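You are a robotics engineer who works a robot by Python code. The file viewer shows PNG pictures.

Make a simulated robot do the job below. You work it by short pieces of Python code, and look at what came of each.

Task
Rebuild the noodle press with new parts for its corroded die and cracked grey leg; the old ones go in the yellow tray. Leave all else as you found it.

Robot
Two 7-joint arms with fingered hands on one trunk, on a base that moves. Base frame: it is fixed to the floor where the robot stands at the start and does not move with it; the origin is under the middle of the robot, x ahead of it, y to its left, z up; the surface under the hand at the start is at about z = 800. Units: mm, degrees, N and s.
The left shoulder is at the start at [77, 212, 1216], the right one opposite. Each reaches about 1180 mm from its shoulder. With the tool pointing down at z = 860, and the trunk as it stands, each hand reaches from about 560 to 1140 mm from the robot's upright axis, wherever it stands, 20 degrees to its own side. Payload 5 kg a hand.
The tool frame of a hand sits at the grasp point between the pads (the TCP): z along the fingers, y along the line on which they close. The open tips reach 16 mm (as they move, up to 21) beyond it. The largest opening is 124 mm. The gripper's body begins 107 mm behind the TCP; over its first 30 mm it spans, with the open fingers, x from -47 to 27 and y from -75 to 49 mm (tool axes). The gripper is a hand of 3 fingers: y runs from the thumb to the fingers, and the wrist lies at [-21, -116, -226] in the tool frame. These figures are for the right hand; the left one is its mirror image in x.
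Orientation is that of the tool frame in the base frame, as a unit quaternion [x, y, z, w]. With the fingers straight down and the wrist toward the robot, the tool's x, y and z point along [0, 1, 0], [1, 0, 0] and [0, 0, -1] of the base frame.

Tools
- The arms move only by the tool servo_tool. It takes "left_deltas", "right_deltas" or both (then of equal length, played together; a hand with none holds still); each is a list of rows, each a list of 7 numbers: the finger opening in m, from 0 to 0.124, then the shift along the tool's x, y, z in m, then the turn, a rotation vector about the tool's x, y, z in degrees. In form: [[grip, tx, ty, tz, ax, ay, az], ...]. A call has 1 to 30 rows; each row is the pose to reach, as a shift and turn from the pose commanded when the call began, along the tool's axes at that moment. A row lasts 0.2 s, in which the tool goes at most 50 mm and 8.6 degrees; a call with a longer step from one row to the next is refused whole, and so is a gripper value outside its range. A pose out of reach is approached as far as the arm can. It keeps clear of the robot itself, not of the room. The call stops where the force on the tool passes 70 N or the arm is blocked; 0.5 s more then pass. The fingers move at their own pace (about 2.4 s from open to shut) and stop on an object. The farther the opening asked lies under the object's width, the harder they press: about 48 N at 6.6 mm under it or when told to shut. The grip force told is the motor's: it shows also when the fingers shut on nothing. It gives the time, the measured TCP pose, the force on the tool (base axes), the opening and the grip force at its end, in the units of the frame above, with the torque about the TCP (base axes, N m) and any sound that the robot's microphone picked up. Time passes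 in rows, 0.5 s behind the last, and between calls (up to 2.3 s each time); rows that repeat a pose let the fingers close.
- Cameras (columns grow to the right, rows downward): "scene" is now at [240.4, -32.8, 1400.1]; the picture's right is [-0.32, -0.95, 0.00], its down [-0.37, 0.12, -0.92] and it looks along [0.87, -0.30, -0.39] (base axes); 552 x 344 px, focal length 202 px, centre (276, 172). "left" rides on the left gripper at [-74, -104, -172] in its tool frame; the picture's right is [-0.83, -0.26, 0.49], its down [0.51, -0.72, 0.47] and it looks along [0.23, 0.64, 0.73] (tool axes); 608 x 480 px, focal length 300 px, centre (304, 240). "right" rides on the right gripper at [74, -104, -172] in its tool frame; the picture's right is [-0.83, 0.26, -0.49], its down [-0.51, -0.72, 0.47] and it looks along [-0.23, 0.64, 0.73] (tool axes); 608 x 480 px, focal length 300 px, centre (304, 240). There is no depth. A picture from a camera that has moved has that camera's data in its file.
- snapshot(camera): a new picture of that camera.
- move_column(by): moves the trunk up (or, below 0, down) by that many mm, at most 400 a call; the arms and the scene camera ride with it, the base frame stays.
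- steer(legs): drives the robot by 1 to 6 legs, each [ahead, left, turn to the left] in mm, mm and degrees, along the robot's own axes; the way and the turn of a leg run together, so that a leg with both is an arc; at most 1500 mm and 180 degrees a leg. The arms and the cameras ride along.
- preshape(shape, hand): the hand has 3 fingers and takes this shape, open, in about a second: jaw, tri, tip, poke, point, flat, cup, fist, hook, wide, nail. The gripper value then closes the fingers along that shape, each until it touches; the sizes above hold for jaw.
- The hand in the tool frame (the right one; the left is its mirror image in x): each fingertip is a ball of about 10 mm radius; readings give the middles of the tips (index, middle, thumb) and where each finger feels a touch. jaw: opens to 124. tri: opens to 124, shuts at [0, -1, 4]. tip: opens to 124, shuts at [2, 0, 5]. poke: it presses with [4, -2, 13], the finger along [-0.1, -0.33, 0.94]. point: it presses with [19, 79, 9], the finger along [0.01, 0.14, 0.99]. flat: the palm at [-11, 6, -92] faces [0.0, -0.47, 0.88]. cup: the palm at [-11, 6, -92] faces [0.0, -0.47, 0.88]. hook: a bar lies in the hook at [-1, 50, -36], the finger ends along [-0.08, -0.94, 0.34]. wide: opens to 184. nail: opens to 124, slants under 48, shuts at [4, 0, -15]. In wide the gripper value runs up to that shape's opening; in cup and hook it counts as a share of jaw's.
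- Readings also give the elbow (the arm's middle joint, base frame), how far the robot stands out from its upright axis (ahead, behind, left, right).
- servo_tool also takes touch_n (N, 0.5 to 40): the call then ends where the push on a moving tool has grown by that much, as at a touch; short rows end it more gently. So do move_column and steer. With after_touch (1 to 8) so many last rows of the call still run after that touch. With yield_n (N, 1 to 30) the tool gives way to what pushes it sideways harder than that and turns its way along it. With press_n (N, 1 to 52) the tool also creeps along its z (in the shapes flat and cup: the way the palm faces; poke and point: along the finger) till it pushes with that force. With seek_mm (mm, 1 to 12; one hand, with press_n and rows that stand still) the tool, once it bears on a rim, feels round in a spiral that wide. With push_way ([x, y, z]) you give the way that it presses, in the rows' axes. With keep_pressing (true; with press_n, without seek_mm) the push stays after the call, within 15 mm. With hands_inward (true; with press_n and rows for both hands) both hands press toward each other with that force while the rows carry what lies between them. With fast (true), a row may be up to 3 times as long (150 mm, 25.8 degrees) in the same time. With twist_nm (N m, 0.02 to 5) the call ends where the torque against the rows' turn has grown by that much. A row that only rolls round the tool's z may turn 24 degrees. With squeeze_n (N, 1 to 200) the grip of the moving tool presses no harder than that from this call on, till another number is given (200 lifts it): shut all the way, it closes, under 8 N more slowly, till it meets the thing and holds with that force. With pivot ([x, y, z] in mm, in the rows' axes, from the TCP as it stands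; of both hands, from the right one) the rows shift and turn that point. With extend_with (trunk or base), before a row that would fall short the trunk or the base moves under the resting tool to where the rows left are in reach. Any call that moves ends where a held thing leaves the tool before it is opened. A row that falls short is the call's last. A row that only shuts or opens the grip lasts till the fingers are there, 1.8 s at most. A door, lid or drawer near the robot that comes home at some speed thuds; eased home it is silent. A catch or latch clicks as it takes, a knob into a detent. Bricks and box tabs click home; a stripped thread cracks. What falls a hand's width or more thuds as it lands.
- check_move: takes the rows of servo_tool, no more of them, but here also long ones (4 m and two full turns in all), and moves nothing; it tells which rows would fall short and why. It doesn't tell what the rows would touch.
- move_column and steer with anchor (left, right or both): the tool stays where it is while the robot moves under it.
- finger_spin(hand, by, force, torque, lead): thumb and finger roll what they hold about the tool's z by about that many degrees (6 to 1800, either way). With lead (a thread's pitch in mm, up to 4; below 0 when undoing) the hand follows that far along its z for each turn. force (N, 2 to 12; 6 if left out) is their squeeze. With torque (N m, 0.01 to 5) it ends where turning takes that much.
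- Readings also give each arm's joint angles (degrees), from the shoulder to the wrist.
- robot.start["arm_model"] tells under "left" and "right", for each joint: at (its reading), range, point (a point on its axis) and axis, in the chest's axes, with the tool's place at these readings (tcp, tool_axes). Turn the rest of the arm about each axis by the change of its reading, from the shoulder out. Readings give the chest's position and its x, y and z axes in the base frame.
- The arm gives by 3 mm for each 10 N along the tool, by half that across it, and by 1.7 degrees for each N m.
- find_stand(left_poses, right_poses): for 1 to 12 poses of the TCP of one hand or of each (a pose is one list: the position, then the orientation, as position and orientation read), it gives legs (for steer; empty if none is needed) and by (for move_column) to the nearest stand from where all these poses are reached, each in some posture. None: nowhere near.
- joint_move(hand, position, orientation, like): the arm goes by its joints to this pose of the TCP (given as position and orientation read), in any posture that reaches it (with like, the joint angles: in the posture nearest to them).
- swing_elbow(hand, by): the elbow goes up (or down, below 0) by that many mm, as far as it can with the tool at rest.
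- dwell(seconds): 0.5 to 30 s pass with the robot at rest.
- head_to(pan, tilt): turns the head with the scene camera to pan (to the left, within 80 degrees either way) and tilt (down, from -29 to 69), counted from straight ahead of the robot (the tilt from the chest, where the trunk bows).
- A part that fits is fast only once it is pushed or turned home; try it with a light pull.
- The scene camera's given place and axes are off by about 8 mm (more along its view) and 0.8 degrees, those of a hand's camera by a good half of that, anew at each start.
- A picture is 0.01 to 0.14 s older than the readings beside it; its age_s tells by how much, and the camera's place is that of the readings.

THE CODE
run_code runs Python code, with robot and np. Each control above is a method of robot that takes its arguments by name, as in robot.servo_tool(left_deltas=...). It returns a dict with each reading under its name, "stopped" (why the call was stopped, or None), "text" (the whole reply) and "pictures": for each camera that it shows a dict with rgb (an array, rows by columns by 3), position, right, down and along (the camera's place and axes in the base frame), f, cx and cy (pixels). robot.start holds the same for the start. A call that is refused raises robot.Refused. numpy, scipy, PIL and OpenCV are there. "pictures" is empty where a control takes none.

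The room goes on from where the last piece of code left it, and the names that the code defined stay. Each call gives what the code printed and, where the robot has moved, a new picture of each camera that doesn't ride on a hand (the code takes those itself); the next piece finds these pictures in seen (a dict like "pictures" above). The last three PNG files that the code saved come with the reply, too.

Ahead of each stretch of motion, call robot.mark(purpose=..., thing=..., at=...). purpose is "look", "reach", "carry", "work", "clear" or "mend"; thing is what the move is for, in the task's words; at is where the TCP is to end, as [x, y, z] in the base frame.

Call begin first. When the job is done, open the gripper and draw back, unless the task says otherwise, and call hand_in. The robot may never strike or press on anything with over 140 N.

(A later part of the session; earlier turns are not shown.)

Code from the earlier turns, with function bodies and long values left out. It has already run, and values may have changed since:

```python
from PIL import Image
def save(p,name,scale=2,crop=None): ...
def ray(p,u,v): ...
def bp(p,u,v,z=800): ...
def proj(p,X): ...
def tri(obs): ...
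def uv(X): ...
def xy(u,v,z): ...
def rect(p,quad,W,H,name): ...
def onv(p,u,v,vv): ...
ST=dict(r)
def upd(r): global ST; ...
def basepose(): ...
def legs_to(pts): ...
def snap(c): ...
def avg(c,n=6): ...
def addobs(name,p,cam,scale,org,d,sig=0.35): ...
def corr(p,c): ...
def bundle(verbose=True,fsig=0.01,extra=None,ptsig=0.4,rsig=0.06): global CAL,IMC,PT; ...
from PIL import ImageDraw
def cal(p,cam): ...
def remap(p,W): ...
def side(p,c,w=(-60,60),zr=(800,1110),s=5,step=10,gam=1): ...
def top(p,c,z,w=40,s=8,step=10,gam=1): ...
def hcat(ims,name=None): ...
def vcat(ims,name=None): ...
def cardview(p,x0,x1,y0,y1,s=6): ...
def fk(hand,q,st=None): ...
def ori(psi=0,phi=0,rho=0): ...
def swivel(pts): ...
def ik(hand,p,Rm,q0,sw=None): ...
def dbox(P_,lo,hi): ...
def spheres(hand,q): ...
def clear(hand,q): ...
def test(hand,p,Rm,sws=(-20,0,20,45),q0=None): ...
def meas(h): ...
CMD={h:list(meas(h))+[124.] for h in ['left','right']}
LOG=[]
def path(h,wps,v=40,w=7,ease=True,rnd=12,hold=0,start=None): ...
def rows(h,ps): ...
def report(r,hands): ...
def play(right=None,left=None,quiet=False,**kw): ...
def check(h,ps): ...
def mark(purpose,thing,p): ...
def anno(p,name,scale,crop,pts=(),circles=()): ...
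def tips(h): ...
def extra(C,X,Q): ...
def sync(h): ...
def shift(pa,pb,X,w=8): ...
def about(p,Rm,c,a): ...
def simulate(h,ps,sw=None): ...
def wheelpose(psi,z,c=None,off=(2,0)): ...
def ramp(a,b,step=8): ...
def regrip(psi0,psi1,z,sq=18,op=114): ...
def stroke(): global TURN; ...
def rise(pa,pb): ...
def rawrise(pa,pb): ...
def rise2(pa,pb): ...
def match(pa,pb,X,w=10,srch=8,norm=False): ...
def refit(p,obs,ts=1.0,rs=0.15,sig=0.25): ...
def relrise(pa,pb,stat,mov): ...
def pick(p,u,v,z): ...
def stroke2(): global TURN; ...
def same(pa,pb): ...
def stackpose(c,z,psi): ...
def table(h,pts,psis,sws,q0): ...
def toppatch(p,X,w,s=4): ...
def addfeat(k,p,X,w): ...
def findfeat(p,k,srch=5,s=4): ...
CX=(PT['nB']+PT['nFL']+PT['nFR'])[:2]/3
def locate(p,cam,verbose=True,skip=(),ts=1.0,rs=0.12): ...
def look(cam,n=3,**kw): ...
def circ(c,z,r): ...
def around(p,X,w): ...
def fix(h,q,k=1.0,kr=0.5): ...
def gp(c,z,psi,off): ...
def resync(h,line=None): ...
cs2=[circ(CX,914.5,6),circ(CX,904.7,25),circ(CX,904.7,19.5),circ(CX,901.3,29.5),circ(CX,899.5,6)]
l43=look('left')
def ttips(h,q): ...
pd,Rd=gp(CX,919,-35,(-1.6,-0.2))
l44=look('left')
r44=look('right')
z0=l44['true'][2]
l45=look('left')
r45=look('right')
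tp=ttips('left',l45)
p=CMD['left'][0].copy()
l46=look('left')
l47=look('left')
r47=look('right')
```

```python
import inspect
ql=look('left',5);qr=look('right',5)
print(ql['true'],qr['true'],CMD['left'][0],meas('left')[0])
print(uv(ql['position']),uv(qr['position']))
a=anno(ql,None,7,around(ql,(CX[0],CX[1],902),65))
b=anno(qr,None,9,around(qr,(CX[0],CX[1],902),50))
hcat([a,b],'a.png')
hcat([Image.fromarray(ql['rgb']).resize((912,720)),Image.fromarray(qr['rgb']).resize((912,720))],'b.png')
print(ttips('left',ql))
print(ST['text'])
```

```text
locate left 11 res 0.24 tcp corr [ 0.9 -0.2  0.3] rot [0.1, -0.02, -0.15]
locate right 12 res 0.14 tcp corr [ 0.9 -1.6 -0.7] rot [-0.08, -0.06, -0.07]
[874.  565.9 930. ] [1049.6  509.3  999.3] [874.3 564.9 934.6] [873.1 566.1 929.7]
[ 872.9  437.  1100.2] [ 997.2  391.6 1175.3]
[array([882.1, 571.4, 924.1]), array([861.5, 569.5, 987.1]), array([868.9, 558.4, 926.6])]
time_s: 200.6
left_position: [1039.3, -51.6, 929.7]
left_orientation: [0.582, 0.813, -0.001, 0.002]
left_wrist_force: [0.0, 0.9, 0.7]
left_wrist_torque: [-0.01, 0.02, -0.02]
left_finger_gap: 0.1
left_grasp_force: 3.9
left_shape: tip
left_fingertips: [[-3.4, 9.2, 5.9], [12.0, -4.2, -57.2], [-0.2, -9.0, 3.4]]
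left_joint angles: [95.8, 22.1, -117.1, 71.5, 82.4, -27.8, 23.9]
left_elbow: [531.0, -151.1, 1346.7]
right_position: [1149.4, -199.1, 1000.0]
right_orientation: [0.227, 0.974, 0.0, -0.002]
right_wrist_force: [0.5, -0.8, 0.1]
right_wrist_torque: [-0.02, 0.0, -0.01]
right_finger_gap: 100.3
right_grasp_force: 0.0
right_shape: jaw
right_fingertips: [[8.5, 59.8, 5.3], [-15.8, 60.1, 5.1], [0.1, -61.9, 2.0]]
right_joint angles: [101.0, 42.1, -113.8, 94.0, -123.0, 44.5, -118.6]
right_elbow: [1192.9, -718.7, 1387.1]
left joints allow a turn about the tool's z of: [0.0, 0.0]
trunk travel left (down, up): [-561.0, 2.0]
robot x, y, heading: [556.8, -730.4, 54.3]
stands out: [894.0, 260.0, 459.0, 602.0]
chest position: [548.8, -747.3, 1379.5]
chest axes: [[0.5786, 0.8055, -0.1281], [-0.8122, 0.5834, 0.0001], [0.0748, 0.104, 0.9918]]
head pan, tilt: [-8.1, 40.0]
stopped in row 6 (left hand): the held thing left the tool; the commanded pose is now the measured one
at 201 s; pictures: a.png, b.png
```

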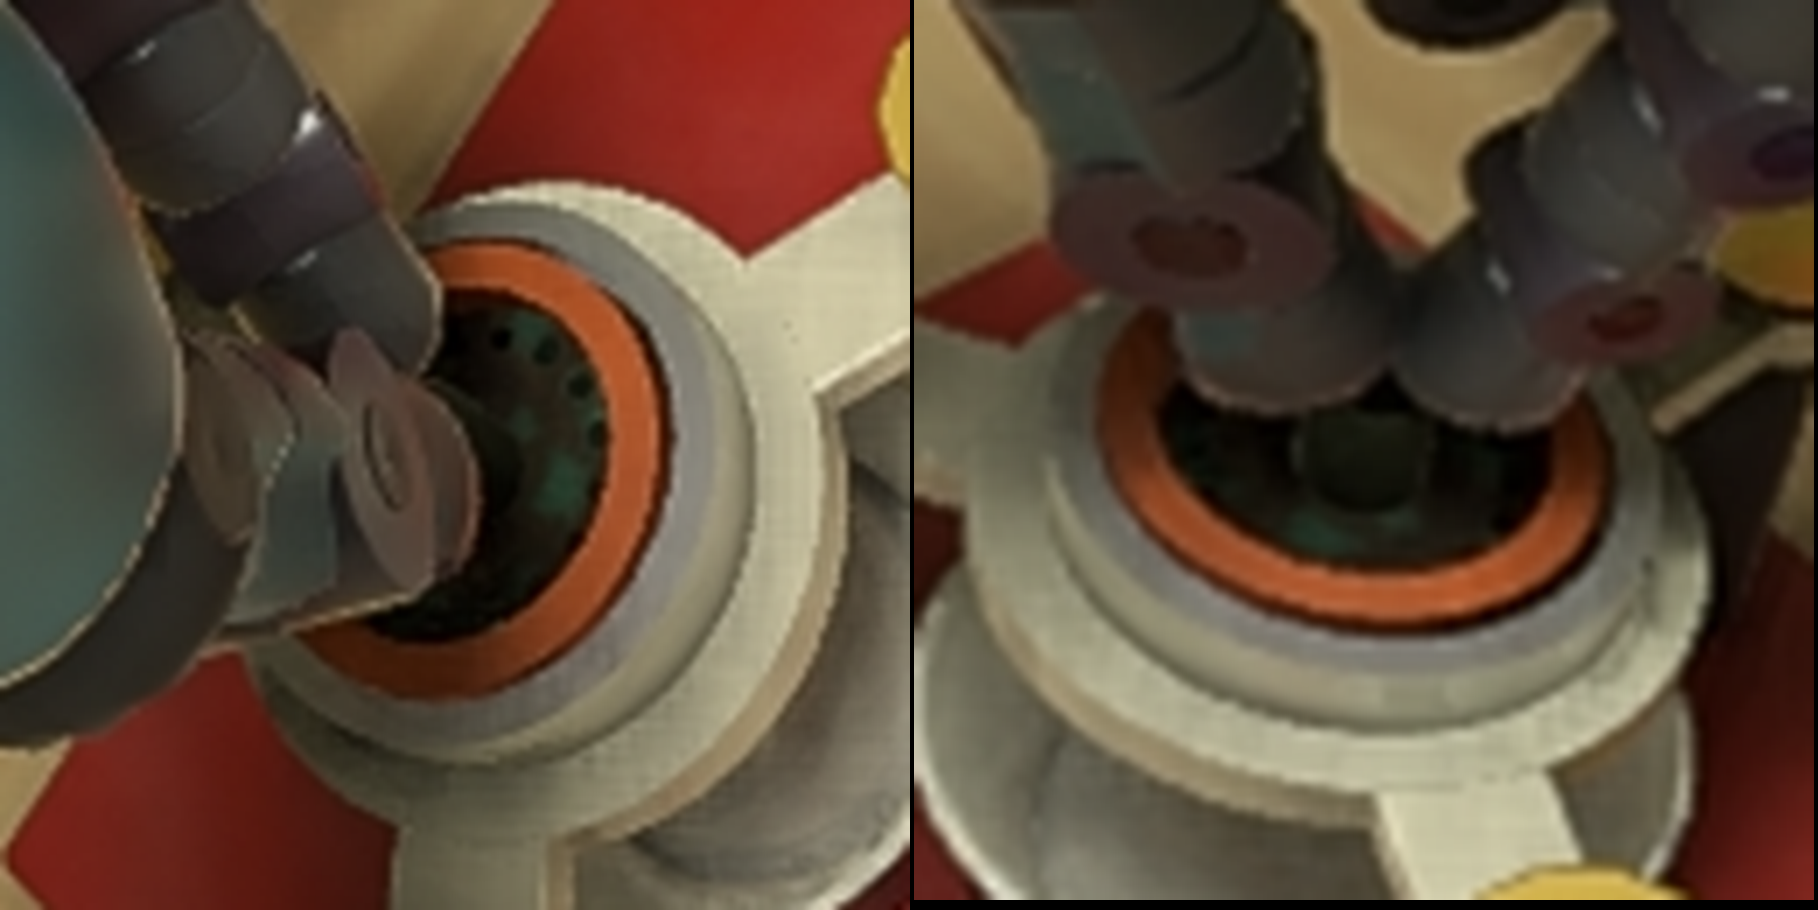

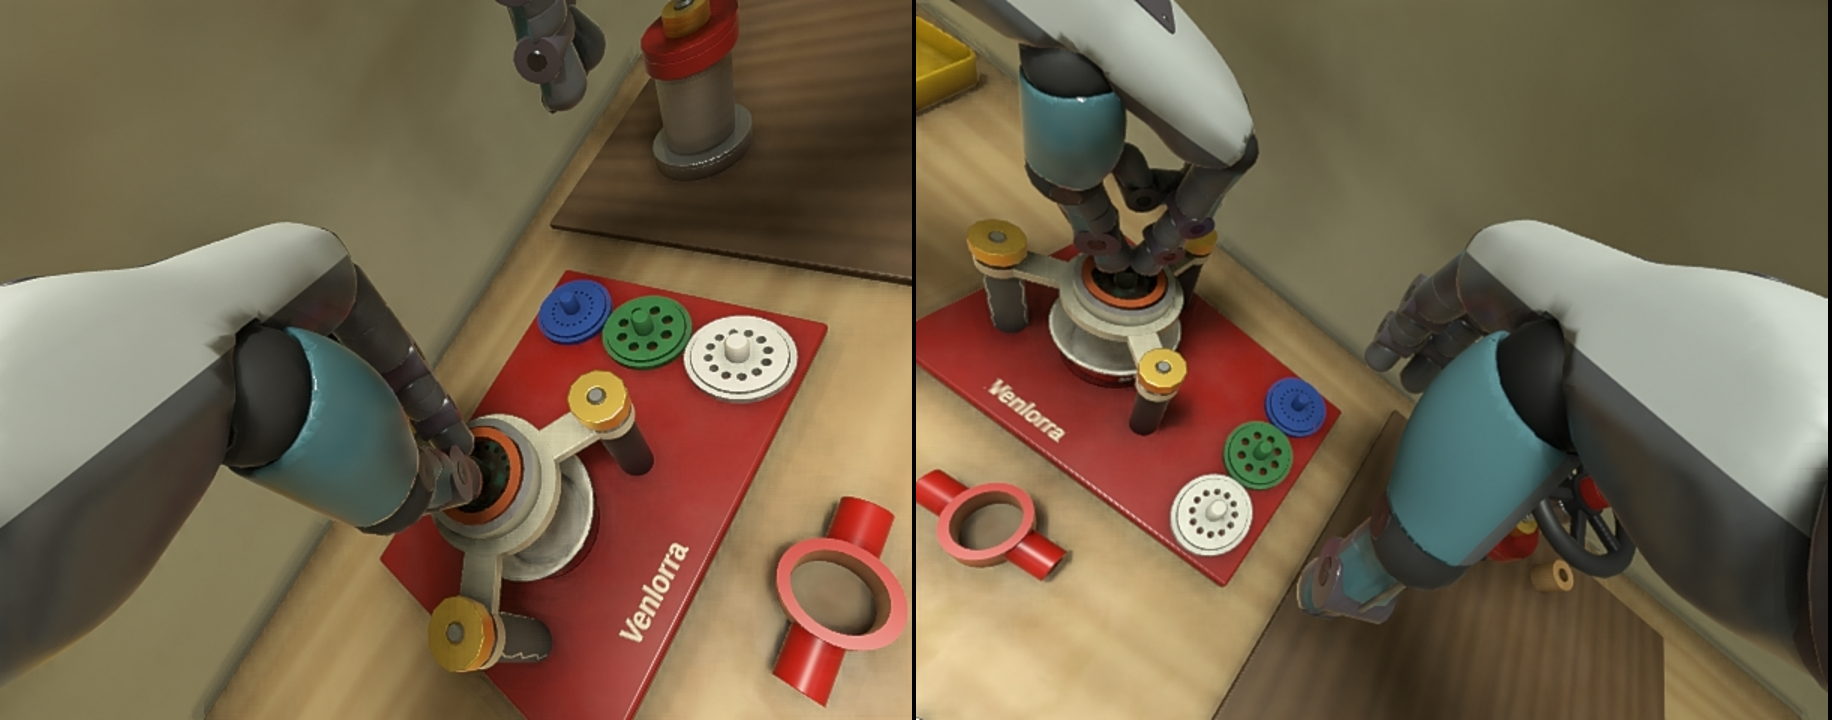

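```python
for h,t,c,m,stp,S in LOG[-9:]:
    print(h,t,'cmd',np.round(c[0],1),c[2],'meas',np.round(m[0],1),stp,'F',np.round(uv(S[h+'_wrist_force']),1),'gap',S[h+'_finger_gap'],'grip',S[h+'_grasp_force'],S[h+'_fingertips'],[ (k,v) for k,v in S.items() if 'touch' in k or 'feel' in k])
ims=[]
for q in (ql,qr):
    ims.append(hcat([top(q,CX,z,w=40,s=8,gam=0.8) for z in (902.5,905,907.5)],None) if False else None)
def hc(ims):
    W=sum(i.width for i in ims);H=max(i.height for i in ims);o=Image.new('RGB',(W,H));x=0
    for i in ims:o.paste(i,(x,0));x+=i.width
    return o
def ringed(im,w,s,rs):
    D=ImageDraw.Draw(im)
    for r in rs:
        for k in range(0,72,2):
            t=np.radians([k*5,k*5+3]);D.line([((w+r*np.cos(a))*s,(w+r*np.sin(a))*s) for a in t],fill='lime')
    return im
vcat([hc([ringed(top(q,CX,z,w=40,s=8,gam=0.8),40,8,(19.25,25,29.5)) for z in (902.5,905,907.5)]) for q in (ql,qr)],'a.png')
```

```text
right 177.3 cmd [1371.2  409.3  876. ] 0.0 meas [1371.5  408.3  878.4] None F [ 0.2 -0.7 -1.4] gap 13.5 grip 7.0 [[9.2, 14.4, 5.5], [-15.9, 13.9, 5.0], [-0.3, -17.9, 3.0]] [('right_touch', [[2.6, 9.0, 5.3], [-11.5, 7.5, 5.1], [-0.5, -10.1, 3.4]]), ('left_touch', [[-7.8, 50.4, 1.7], [11.8, 51.2, 4.6], [-0.5, -48.6, 3.2]])]
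right 178.6 cmd [1371.2  409.3  871.2] 0 meas [1370.1  407.9  871.2] stopped in row 4 (right hand): the force on the tool changed by as much as was asked; the commanded pose now lies on the row's line, as far along as the tool got F [-0.  -0.5 -0.7] gap 14.6 grip 8.7 [[8.2, 14.3, 4.3], [-15.9, 13.9, 5.0], [-1.4, -20.0, 2.6]] [('right_touch', [[2.8, 8.9, 4.3], [-11.1, 7.6, 5.5], [-2.2, -10.0, 1.7]]), ('left_touch', [[-7.8, 50.4, 1.7], [11.8, 51.2, 4.6], [-0.5, -48.6, 3.2]])]
right 179.8 cmd [1371.2  409.3  869.5] 0 meas [1371.9  408.7  869.5] stopped in row 3 (right hand): the force on the tool changed by as much as was asked; the commanded pose now lies on the row's line, as far along as the tool got F [-0.1 -1.2  1.1] gap 12.9 grip 9.6 [[8.2, 14.3, 4.3], [-15.9, 13.9, 5.0], [-1.3, -17.8, 3.2]] [('right_touch', [[3.0, 8.8, 4.6], [-11.1, 8.1, 4.5], [-2.2, -10.3, 2.5]]), ('left_touch', [[-7.8, 50.4, 1.7], [11.8, 51.2, 4.6], [-0.5, -48.6, 3.2]])]
right 184.4 cmd [1050.5  508.6  999.9] 100.0 meas [1049.3  509.1 1000.7] None F [1.1 0.9 0.1] gap 99.0 grip 0.1 [[8.7, 58.9, 5.6], [-16.0, 58.6, 5.2], [-0.8, -60.0, 3.6]] [('right_touch', [[3.0, 8.8, 4.6], [-11.1, 8.1, 4.5], [-2.2, -10.3, 2.5]]), ('left_touch', [[-7.8, 50.4, 1.7], [11.8, 51.2, 4.6], [-0.5, -48.6, 3.2]])]
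left 193.2 cmd [874.6 565.4 937.2] 19.0 meas [874.2 563.4 936.1] None F [0.9 0.5 0. ] gap 16.9 grip 0.0 [[-2.4, 17.3, 5.2], [13.3, -3.8, -57.7], [-0.8, -18.0, 3.4]] [('right_touch', [[3.0, 8.8, 4.6], [-11.1, 8.1, 4.5], [-2.2, -10.3, 2.5]]), ('left_touch', [[-7.8, 50.4, 1.7], [11.8, 51.2, 4.6], [-0.5, -48.6, 3.2]])]
left 195.1 cmd [875.9 564.9 921.8] 21 meas [875.2 564.2 922.4] stopped in row 7 (left hand): the force on the tool changed by as much as was asked; the commanded pose now lies on the row's line, as far along as the tool got F [ 0.3 -0.3  1.1] gap 21.3 grip 0.0 [[-1.8, 19.6, 5.1], [13.4, -3.6, -56.8], [0.2, -20.8, 2.8]] [('right_touch', [[3.0, 8.8, 4.6], [-11.1, 8.1, 4.5], [-2.2, -10.3, 2.5]]), ('left_touch', [[-6.7, 22.3, 16.7], None, None])]
left 197.8 cmd [874.3 564.9 918.6] 11 meas [873.9 565.3 919.2] stopped in row 7 (left hand): the force on the tool changed by as much as was asked; the commanded pose now lies on the row's line, as far along as the tool got F [ 0.3 -0.   2.8] gap 10.5 grip 2.5 [[-2.9, 14.2, 4.2], [13.1, -4.8, -62.8], [0.5, -14.1, 3.1]] [('right_touch', [[3.0, 8.8, 4.6], [-11.1, 8.1, 4.5], [-2.2, -10.3, 2.5]]), ('left_touch', [[-1.8, 9.6, 9.0], None, [-0.9, -8.4, 8.2]])]
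left 199.0 cmd [874.3 564.9 916.1] 0 meas [873.5 565.2 918.8] None F [ 1.3 -0.8  4. ] gap 10.1 grip 9.0 [[-2.8, 12.3, 5.3], [12.0, -4.2, -69.7], [-0.4, -13.5, 3.0]] [('right_touch', [[3.0, 8.8, 4.6], [-11.1, 8.1, 4.5], [-2.2, -10.3, 2.5]]), ('left_touch', [[-2.2, 7.8, 7.8], None, [-1.7, -5.9, 7.0]])]
left 200.6 cmd [874.3 564.9 934.6] 0 meas [873.1 566.1 929.7] stopped in row 6 (left hand): the held thing left the tool; the commanded pose is now the measured one F [-0.5  0.7  0.7] gap 0.1 grip 3.9 [[-3.4, 9.2, 5.9], [12.0, -4.2, -57.2], [-0.2, -9.0, 3.4]] [('right_touch', [[3.0, 8.8, 4.6], [-11.1, 8.1, 4.5], [-2.2, -10.3, 2.5]]), ('left_touch', [[-2.2, 7.8, 7.8], None, [-1.7, -5.9, 7.0]])]
at 201 s; pictures: a.png
```

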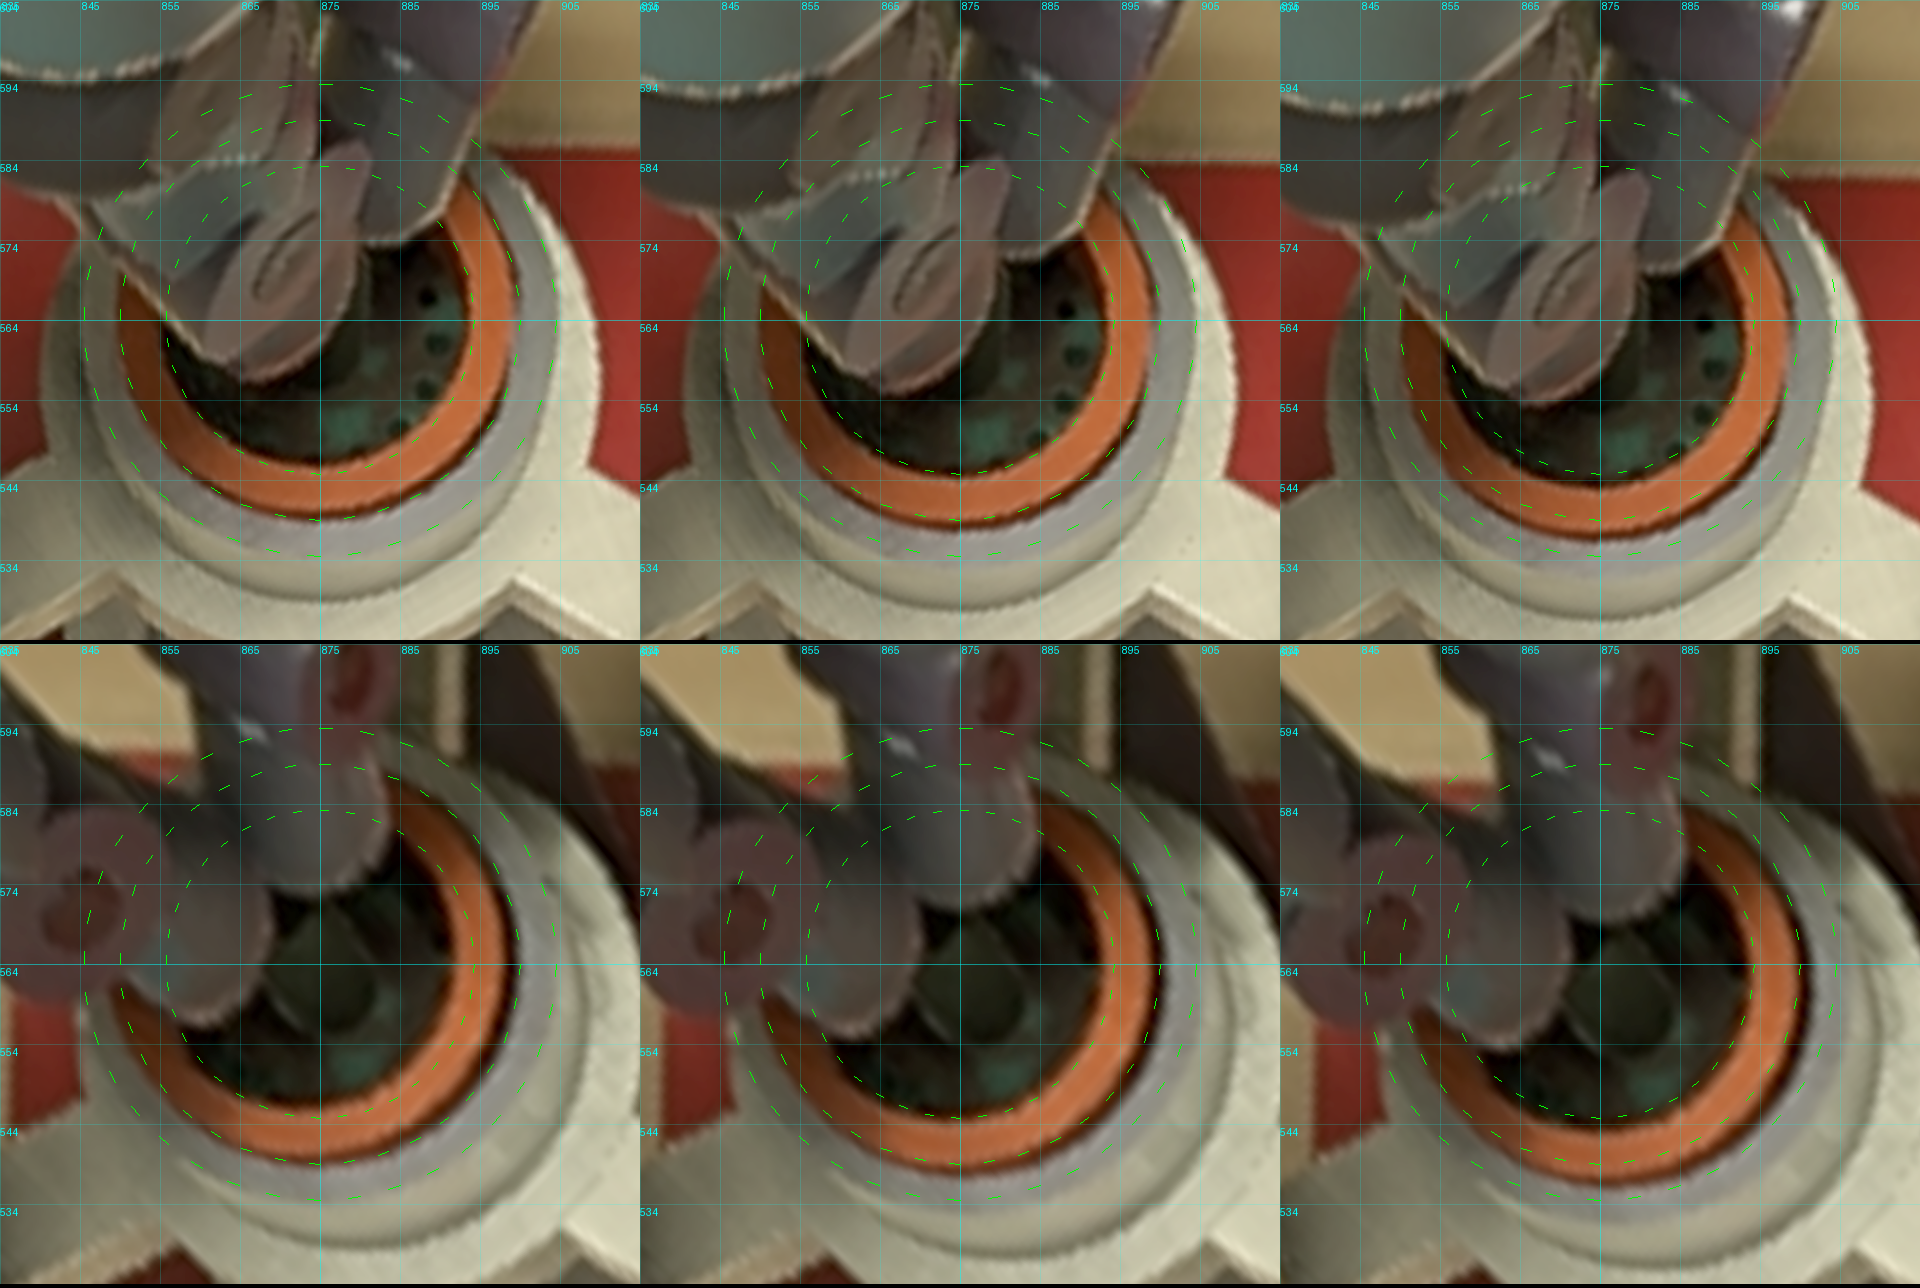

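```python
sync('left');CMD['left'][0]=ql['true'].copy()
mark('mend','red seal on the old die',(CX[0],CX[1],915))
r=upd(robot.preshape(shape='nail',hand='left'));report(r,['left'])
CMD['left'][2]=124
p,Rm=gp(CX,926,-35,(-2.5,0))
ps=path('left',[(p,Rm,38)],ease=False,hold=1)
r=play(left=ps)
ql=look('left',4);qr=look('right',4)
print(ttips('left',ql),ST['left_touch'])
a=anno(ql,None,6,around(ql,(CX[0],CX[1],915),75))
b=anno(qr,None,8,around(qr,(CX[0],CX[1],925),60))
hcat([a,b],'a.png')
```

```text
t 201.5 stopped None
left pos [872.9 565.8 930. ] -cmd [-1. -0.  0.] rot [0.11, 0.0, 0.0] F [-1.3 -1.1  0.5] T [-0.01, 0.01, -0.04] gap 119.0 grip 0.1
   tips [[0.4, 69.9, 3.4], [12.0, -4.2, -57.2], [0.4, -68.9, 2.8]] q [96, 22, -117, 71, 82, -28, 24] sw 23 {'card': 104, 'shelf': 158, 'brk': 203, 'wall': 110, 'low': 994} chest [ 882.2 -285.6 1379.6]
t 203.8 stopped None
  > left joints allow a turn about the tool's z of: [0.0, 0.0]
left pos [872.1 563.5 925.7] -cmd [-1.1 -1.8 -0.3] rot [0.0, -0.23, 0.18] F [-0.4  0.1  0.2] T [0.04, 0.01, -0.02] gap 40.3 grip 0.0
   tips [[-4.1, 29.1, -15.3], [12.0, -4.2, -57.2], [-2.9, -30.6, -16.2]] q [96, 22, -117, 72, 81, -28, 25] sw 23 {'card': 100, 'shelf': 161, 'brk': 206, 'wall': 111, 'low': 990} chest [ 882.2 -285.5 1379.6]
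locate left 11 res 0.27 tcp corr [ 0.7 -0.8 -0. ] rot [0.04, 0.01, -0.08]
locate right 11 res 0.11 tcp corr [ 0.9 -1.3 -0.4] rot [-0.08, -0.07, -0.06]
[array([892.6, 584.3, 941. ]), array([860.2, 566.1, 982.8]), array([857.6, 535.9, 941.8])] [[-2.2, 7.8, 7.8], None, [-1.7, -5.9, 7.0]]
at 204 s; pictures: scene, a.png
```

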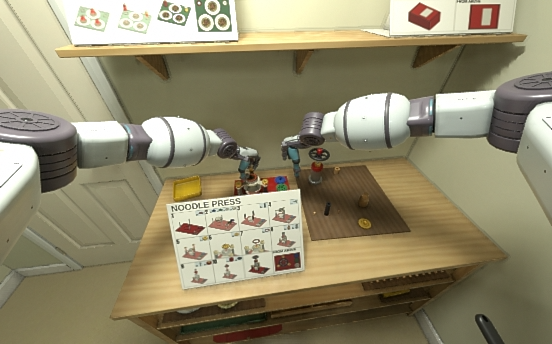

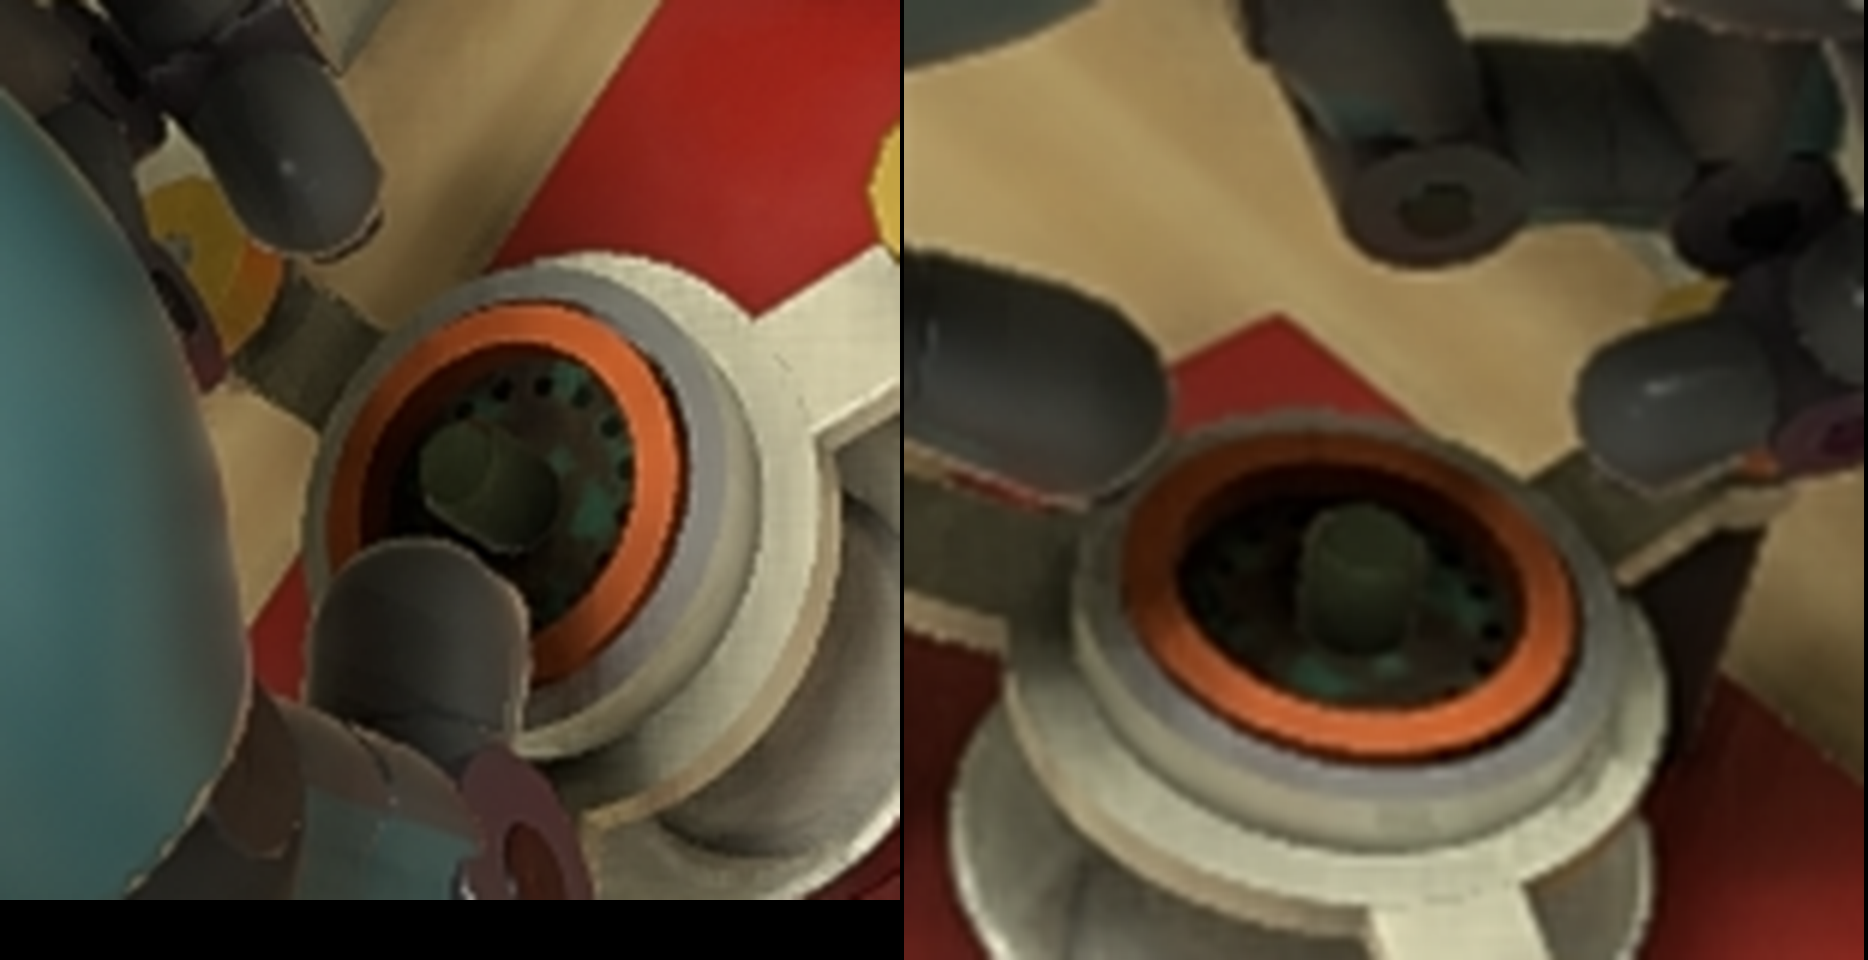

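```python
ql=look('left',8);qr=look('right',8)
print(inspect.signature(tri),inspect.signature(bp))
cl=around(ql,(CX[0],CX[1],915),75);cr=around(qr,(CX[0],CX[1],925),60);print(cl,cr)
def px(c,s,x,y): return (c[0]+x/s,c[1]+y/s)
def gam(q,g=0.6):
    q=dict(q);q['rgb']=(255*(q['rgb']/255.)**g).astype(np.uint8);return q
T=ttips('left',ql)
cs=[circ(CX,905,25),circ(CX,905,19.25),circ(CX,902.5,29.5),circ(CX,914.5,6),circ(CX,899.5,6),circ(CX,899.5,19.25)]
a=anno(gam(ql),None,8,around(ql,(CX[0],CX[1],915),60),pts=[(T[0],9.3),(T[2],9.3)],circles=cs)
b=anno(gam(qr),None,9,around(qr,(CX[0],CX[1],920),55),pts=[(T[0],9.3),(T[2],9.3)],circles=cs)
hcat([a,b],'a.png')
print(around(ql,(CX[0],CX[1],915),60),around(qr,(CX[0],CX[1],920),55))
```

```text
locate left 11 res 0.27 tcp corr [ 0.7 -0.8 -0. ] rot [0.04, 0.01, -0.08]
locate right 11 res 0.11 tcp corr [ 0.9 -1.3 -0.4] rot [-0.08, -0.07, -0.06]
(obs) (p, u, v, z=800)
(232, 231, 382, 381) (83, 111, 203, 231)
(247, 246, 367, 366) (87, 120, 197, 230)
at 204 s; pictures: a.png
```

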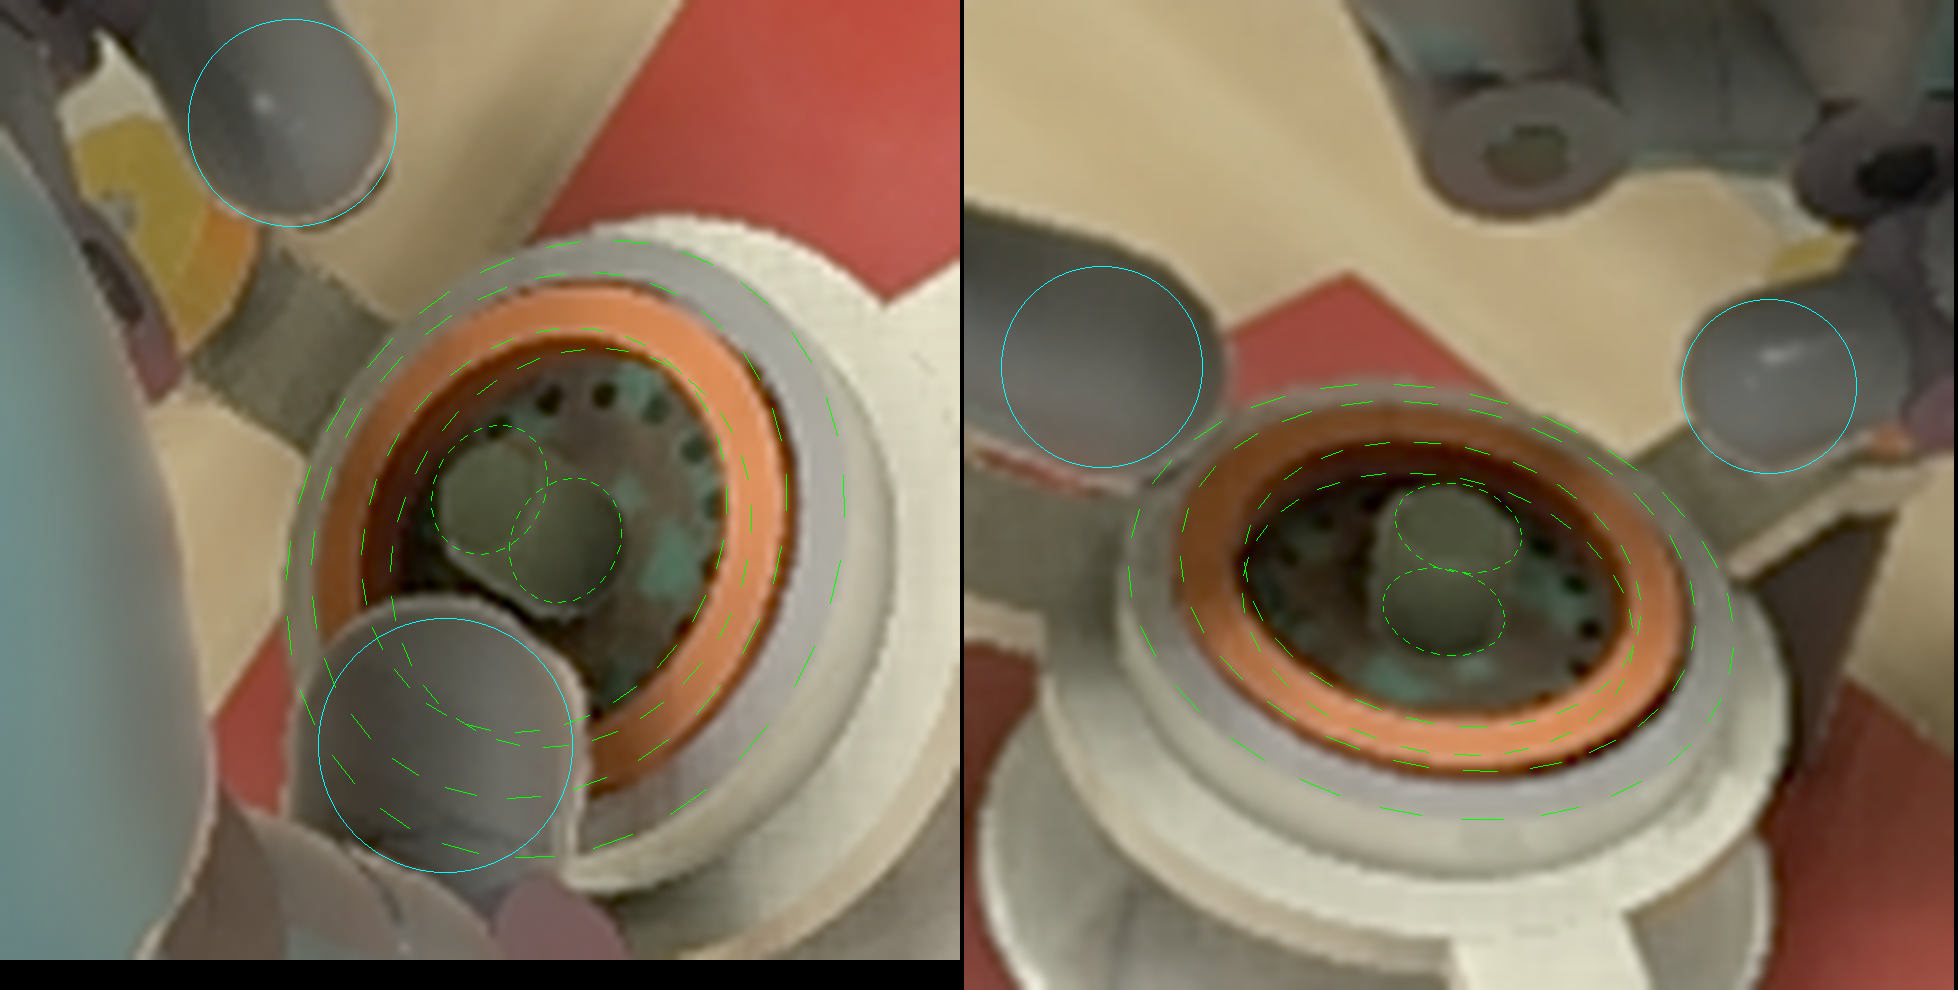

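```python
fix('left',ql)
SC=(874.6,563.5);NOFF=(-3.5,-0.4)
p,Rm=gp(SC,903,-35,NOFF)
mark('reach','red seal',(p[0],p[1],898.5))
r=play(left=path('left',[(p,Rm,46)],v=8,hold=1))
ql=look('left',5);qr=look('right',5)
T=ttips('left',ql);print(ql['true'],p,T[0],T[2],(T[0]+T[2])/2)
cs=[circ(SC,905,25),circ(CX,902.5,29.5)]
a=anno(gam(ql),None,7,around(ql,(CX[0],CX[1],905),68),pts=[(T[0],9.3),(T[2],11)],circles=cs)
b=anno(gam(qr),None,9,around(qr,(CX[0],CX[1],910),55),pts=[(T[0],9.3),(T[2],11)],circles=cs)
hcat([a,b],'a.png')
```

```text
t 205.5 stopped None
  > left joints allow a turn about the tool's z of: [0.0, 0.0]
left pos [872.6 567.2 903.2] -cmd [0.6 1.4 0.2] rot [-0.0, 0.23, 0.18] F [0.1 0.3 0.1] T [-0.0, 0.04, -0.01] gap 44.8 grip 0.0
   tips [[-3.3, 32.7, -14.8], [13.0, -4.3, -57.2], [-3.3, -32.6, -16.1]] q [94, 21, -117, 69, 81, -27, 25] sw 23 {'card': 84, 'shelf': 176, 'brk': 220, 'wall': 108, 'low': 967} chest [ 882.2 -285.6 1379.6]
locate left 9 res 0.20 tcp corr [ 0.1 -1.4  0.9] rot [0.01, 0.0, -0.03]
locate right 12 res 0.09 tcp corr [ 0.9 -1.4 -0.5] rot [-0.09, -0.07, -0.06]
[872.6 565.8 904.1] [872.  565.8 903. ] [894.1 590.8 918.8] [856.8 537.2 920.3] [875.4 564.  919.6]
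at 205 s; pictures: scene, a.png
```

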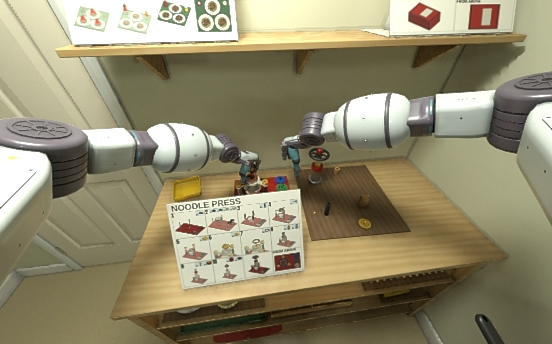

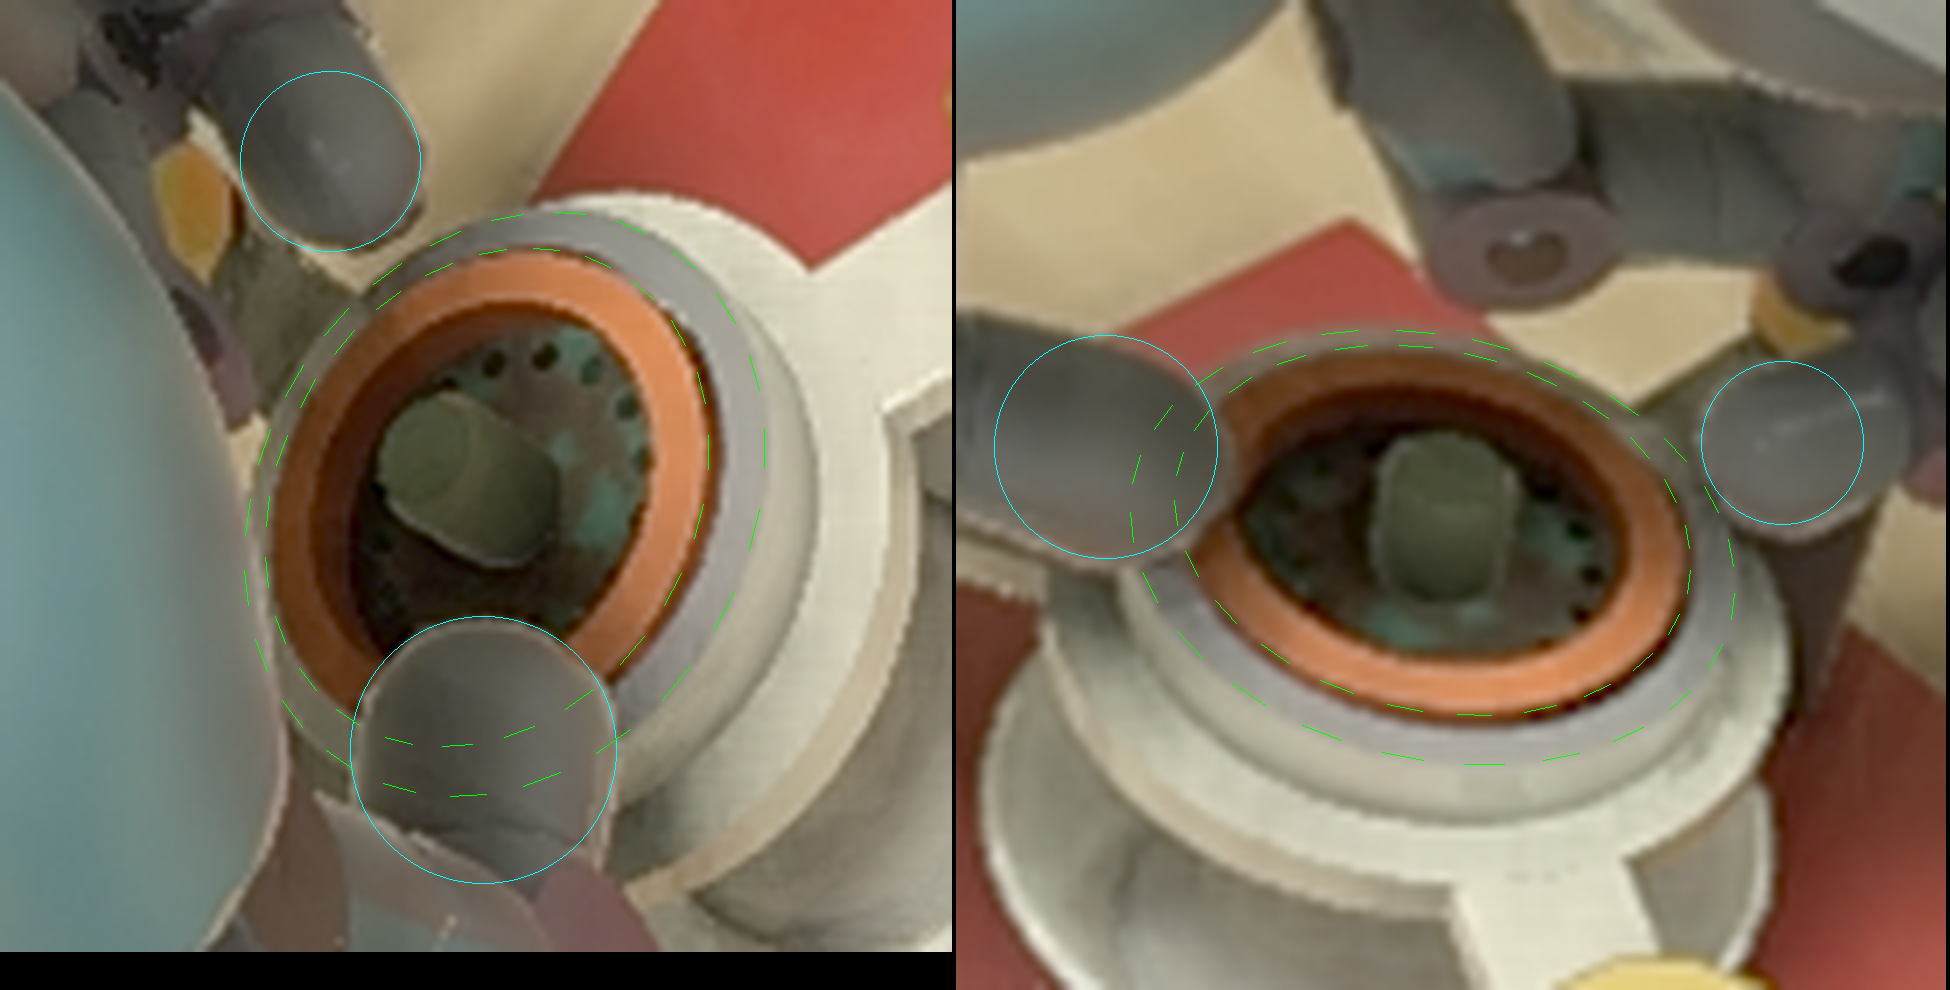

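```python
fix('left',ql,k=0.8)
p,Rm=gp(SC,895.5,-35,(-3.3,-0.1))
ps=path('left',[((p[0],p[1],901),Rm,44.5,2),(p,Rm,44.5,1.0)],ease=False,rnd=0)
r=play(left=ps,touch_n=3)
if r['stopped']: resync('left')
ql=look('left',5);qr=look('right',5)
T=ttips('left',ql);print(ql['true'],p,T[0],T[2],(T[0]+T[2])/2,ST['left_touch'])
print([None if t is None else np.round(ql['true']+ql['R']@np.array(t),1) for t in ST['left_touch']])
a=anno(gam(ql),None,7,around(ql,(CX[0],CX[1],905),68),pts=[(T[0],9.3),(T[2],11)])
b=anno(gam(qr),None,9,around(qr,(CX[0],CX[1],910),55),pts=[(T[0],9.3),(T[2],11)])
hcat([a,b],'a.png')
```

```text
t 207.1 stopped None
  > left_touch: [[-7.8, 27.5, -5.5], -, -]
  > left joints allow a turn about the tool's z of: [0.0, 0.0]
left pos [870.5 567.4 898.8] -cmd [-1.4  2.   3.3] rot [0.34, 0.0, -0.24] F [0.6 1.8 5.8] T [0.01, -0.08, 0.03] gap 44.7 grip 0.2
   tips [[-2.9, 31.3, -15.6], [13.0, -4.3, -57.2], [-3.3, -32.6, -16.1]] q [93, 21, -118, 69, 81, -26, 24] sw 23 {'card': 81, 'shelf': 179, 'brk': 222, 'wall': 108, 'low': 963} chest [ 881.6 -285.2 1380.6]
locate left 9 res 0.19 tcp corr [ 0.1  0.2 -1.4] rot [-0.02, -0.02, 0.02]
locate right 12 res 0.10 tcp corr [ 0.9 -1.3 -0.5] rot [-0.07, -0.06, -0.06]
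[870.6 567.7 897.4] [872.  565.5 895.5] [891.1 591.5 913.1] [854.5 539.  913.3] [872.8 565.2 913.2] [[-7.8, 27.5, -5.5], None, None]
[array([892.9, 585.6, 903. ]), None, None]
at 207 s; pictures: scene, a.png
```

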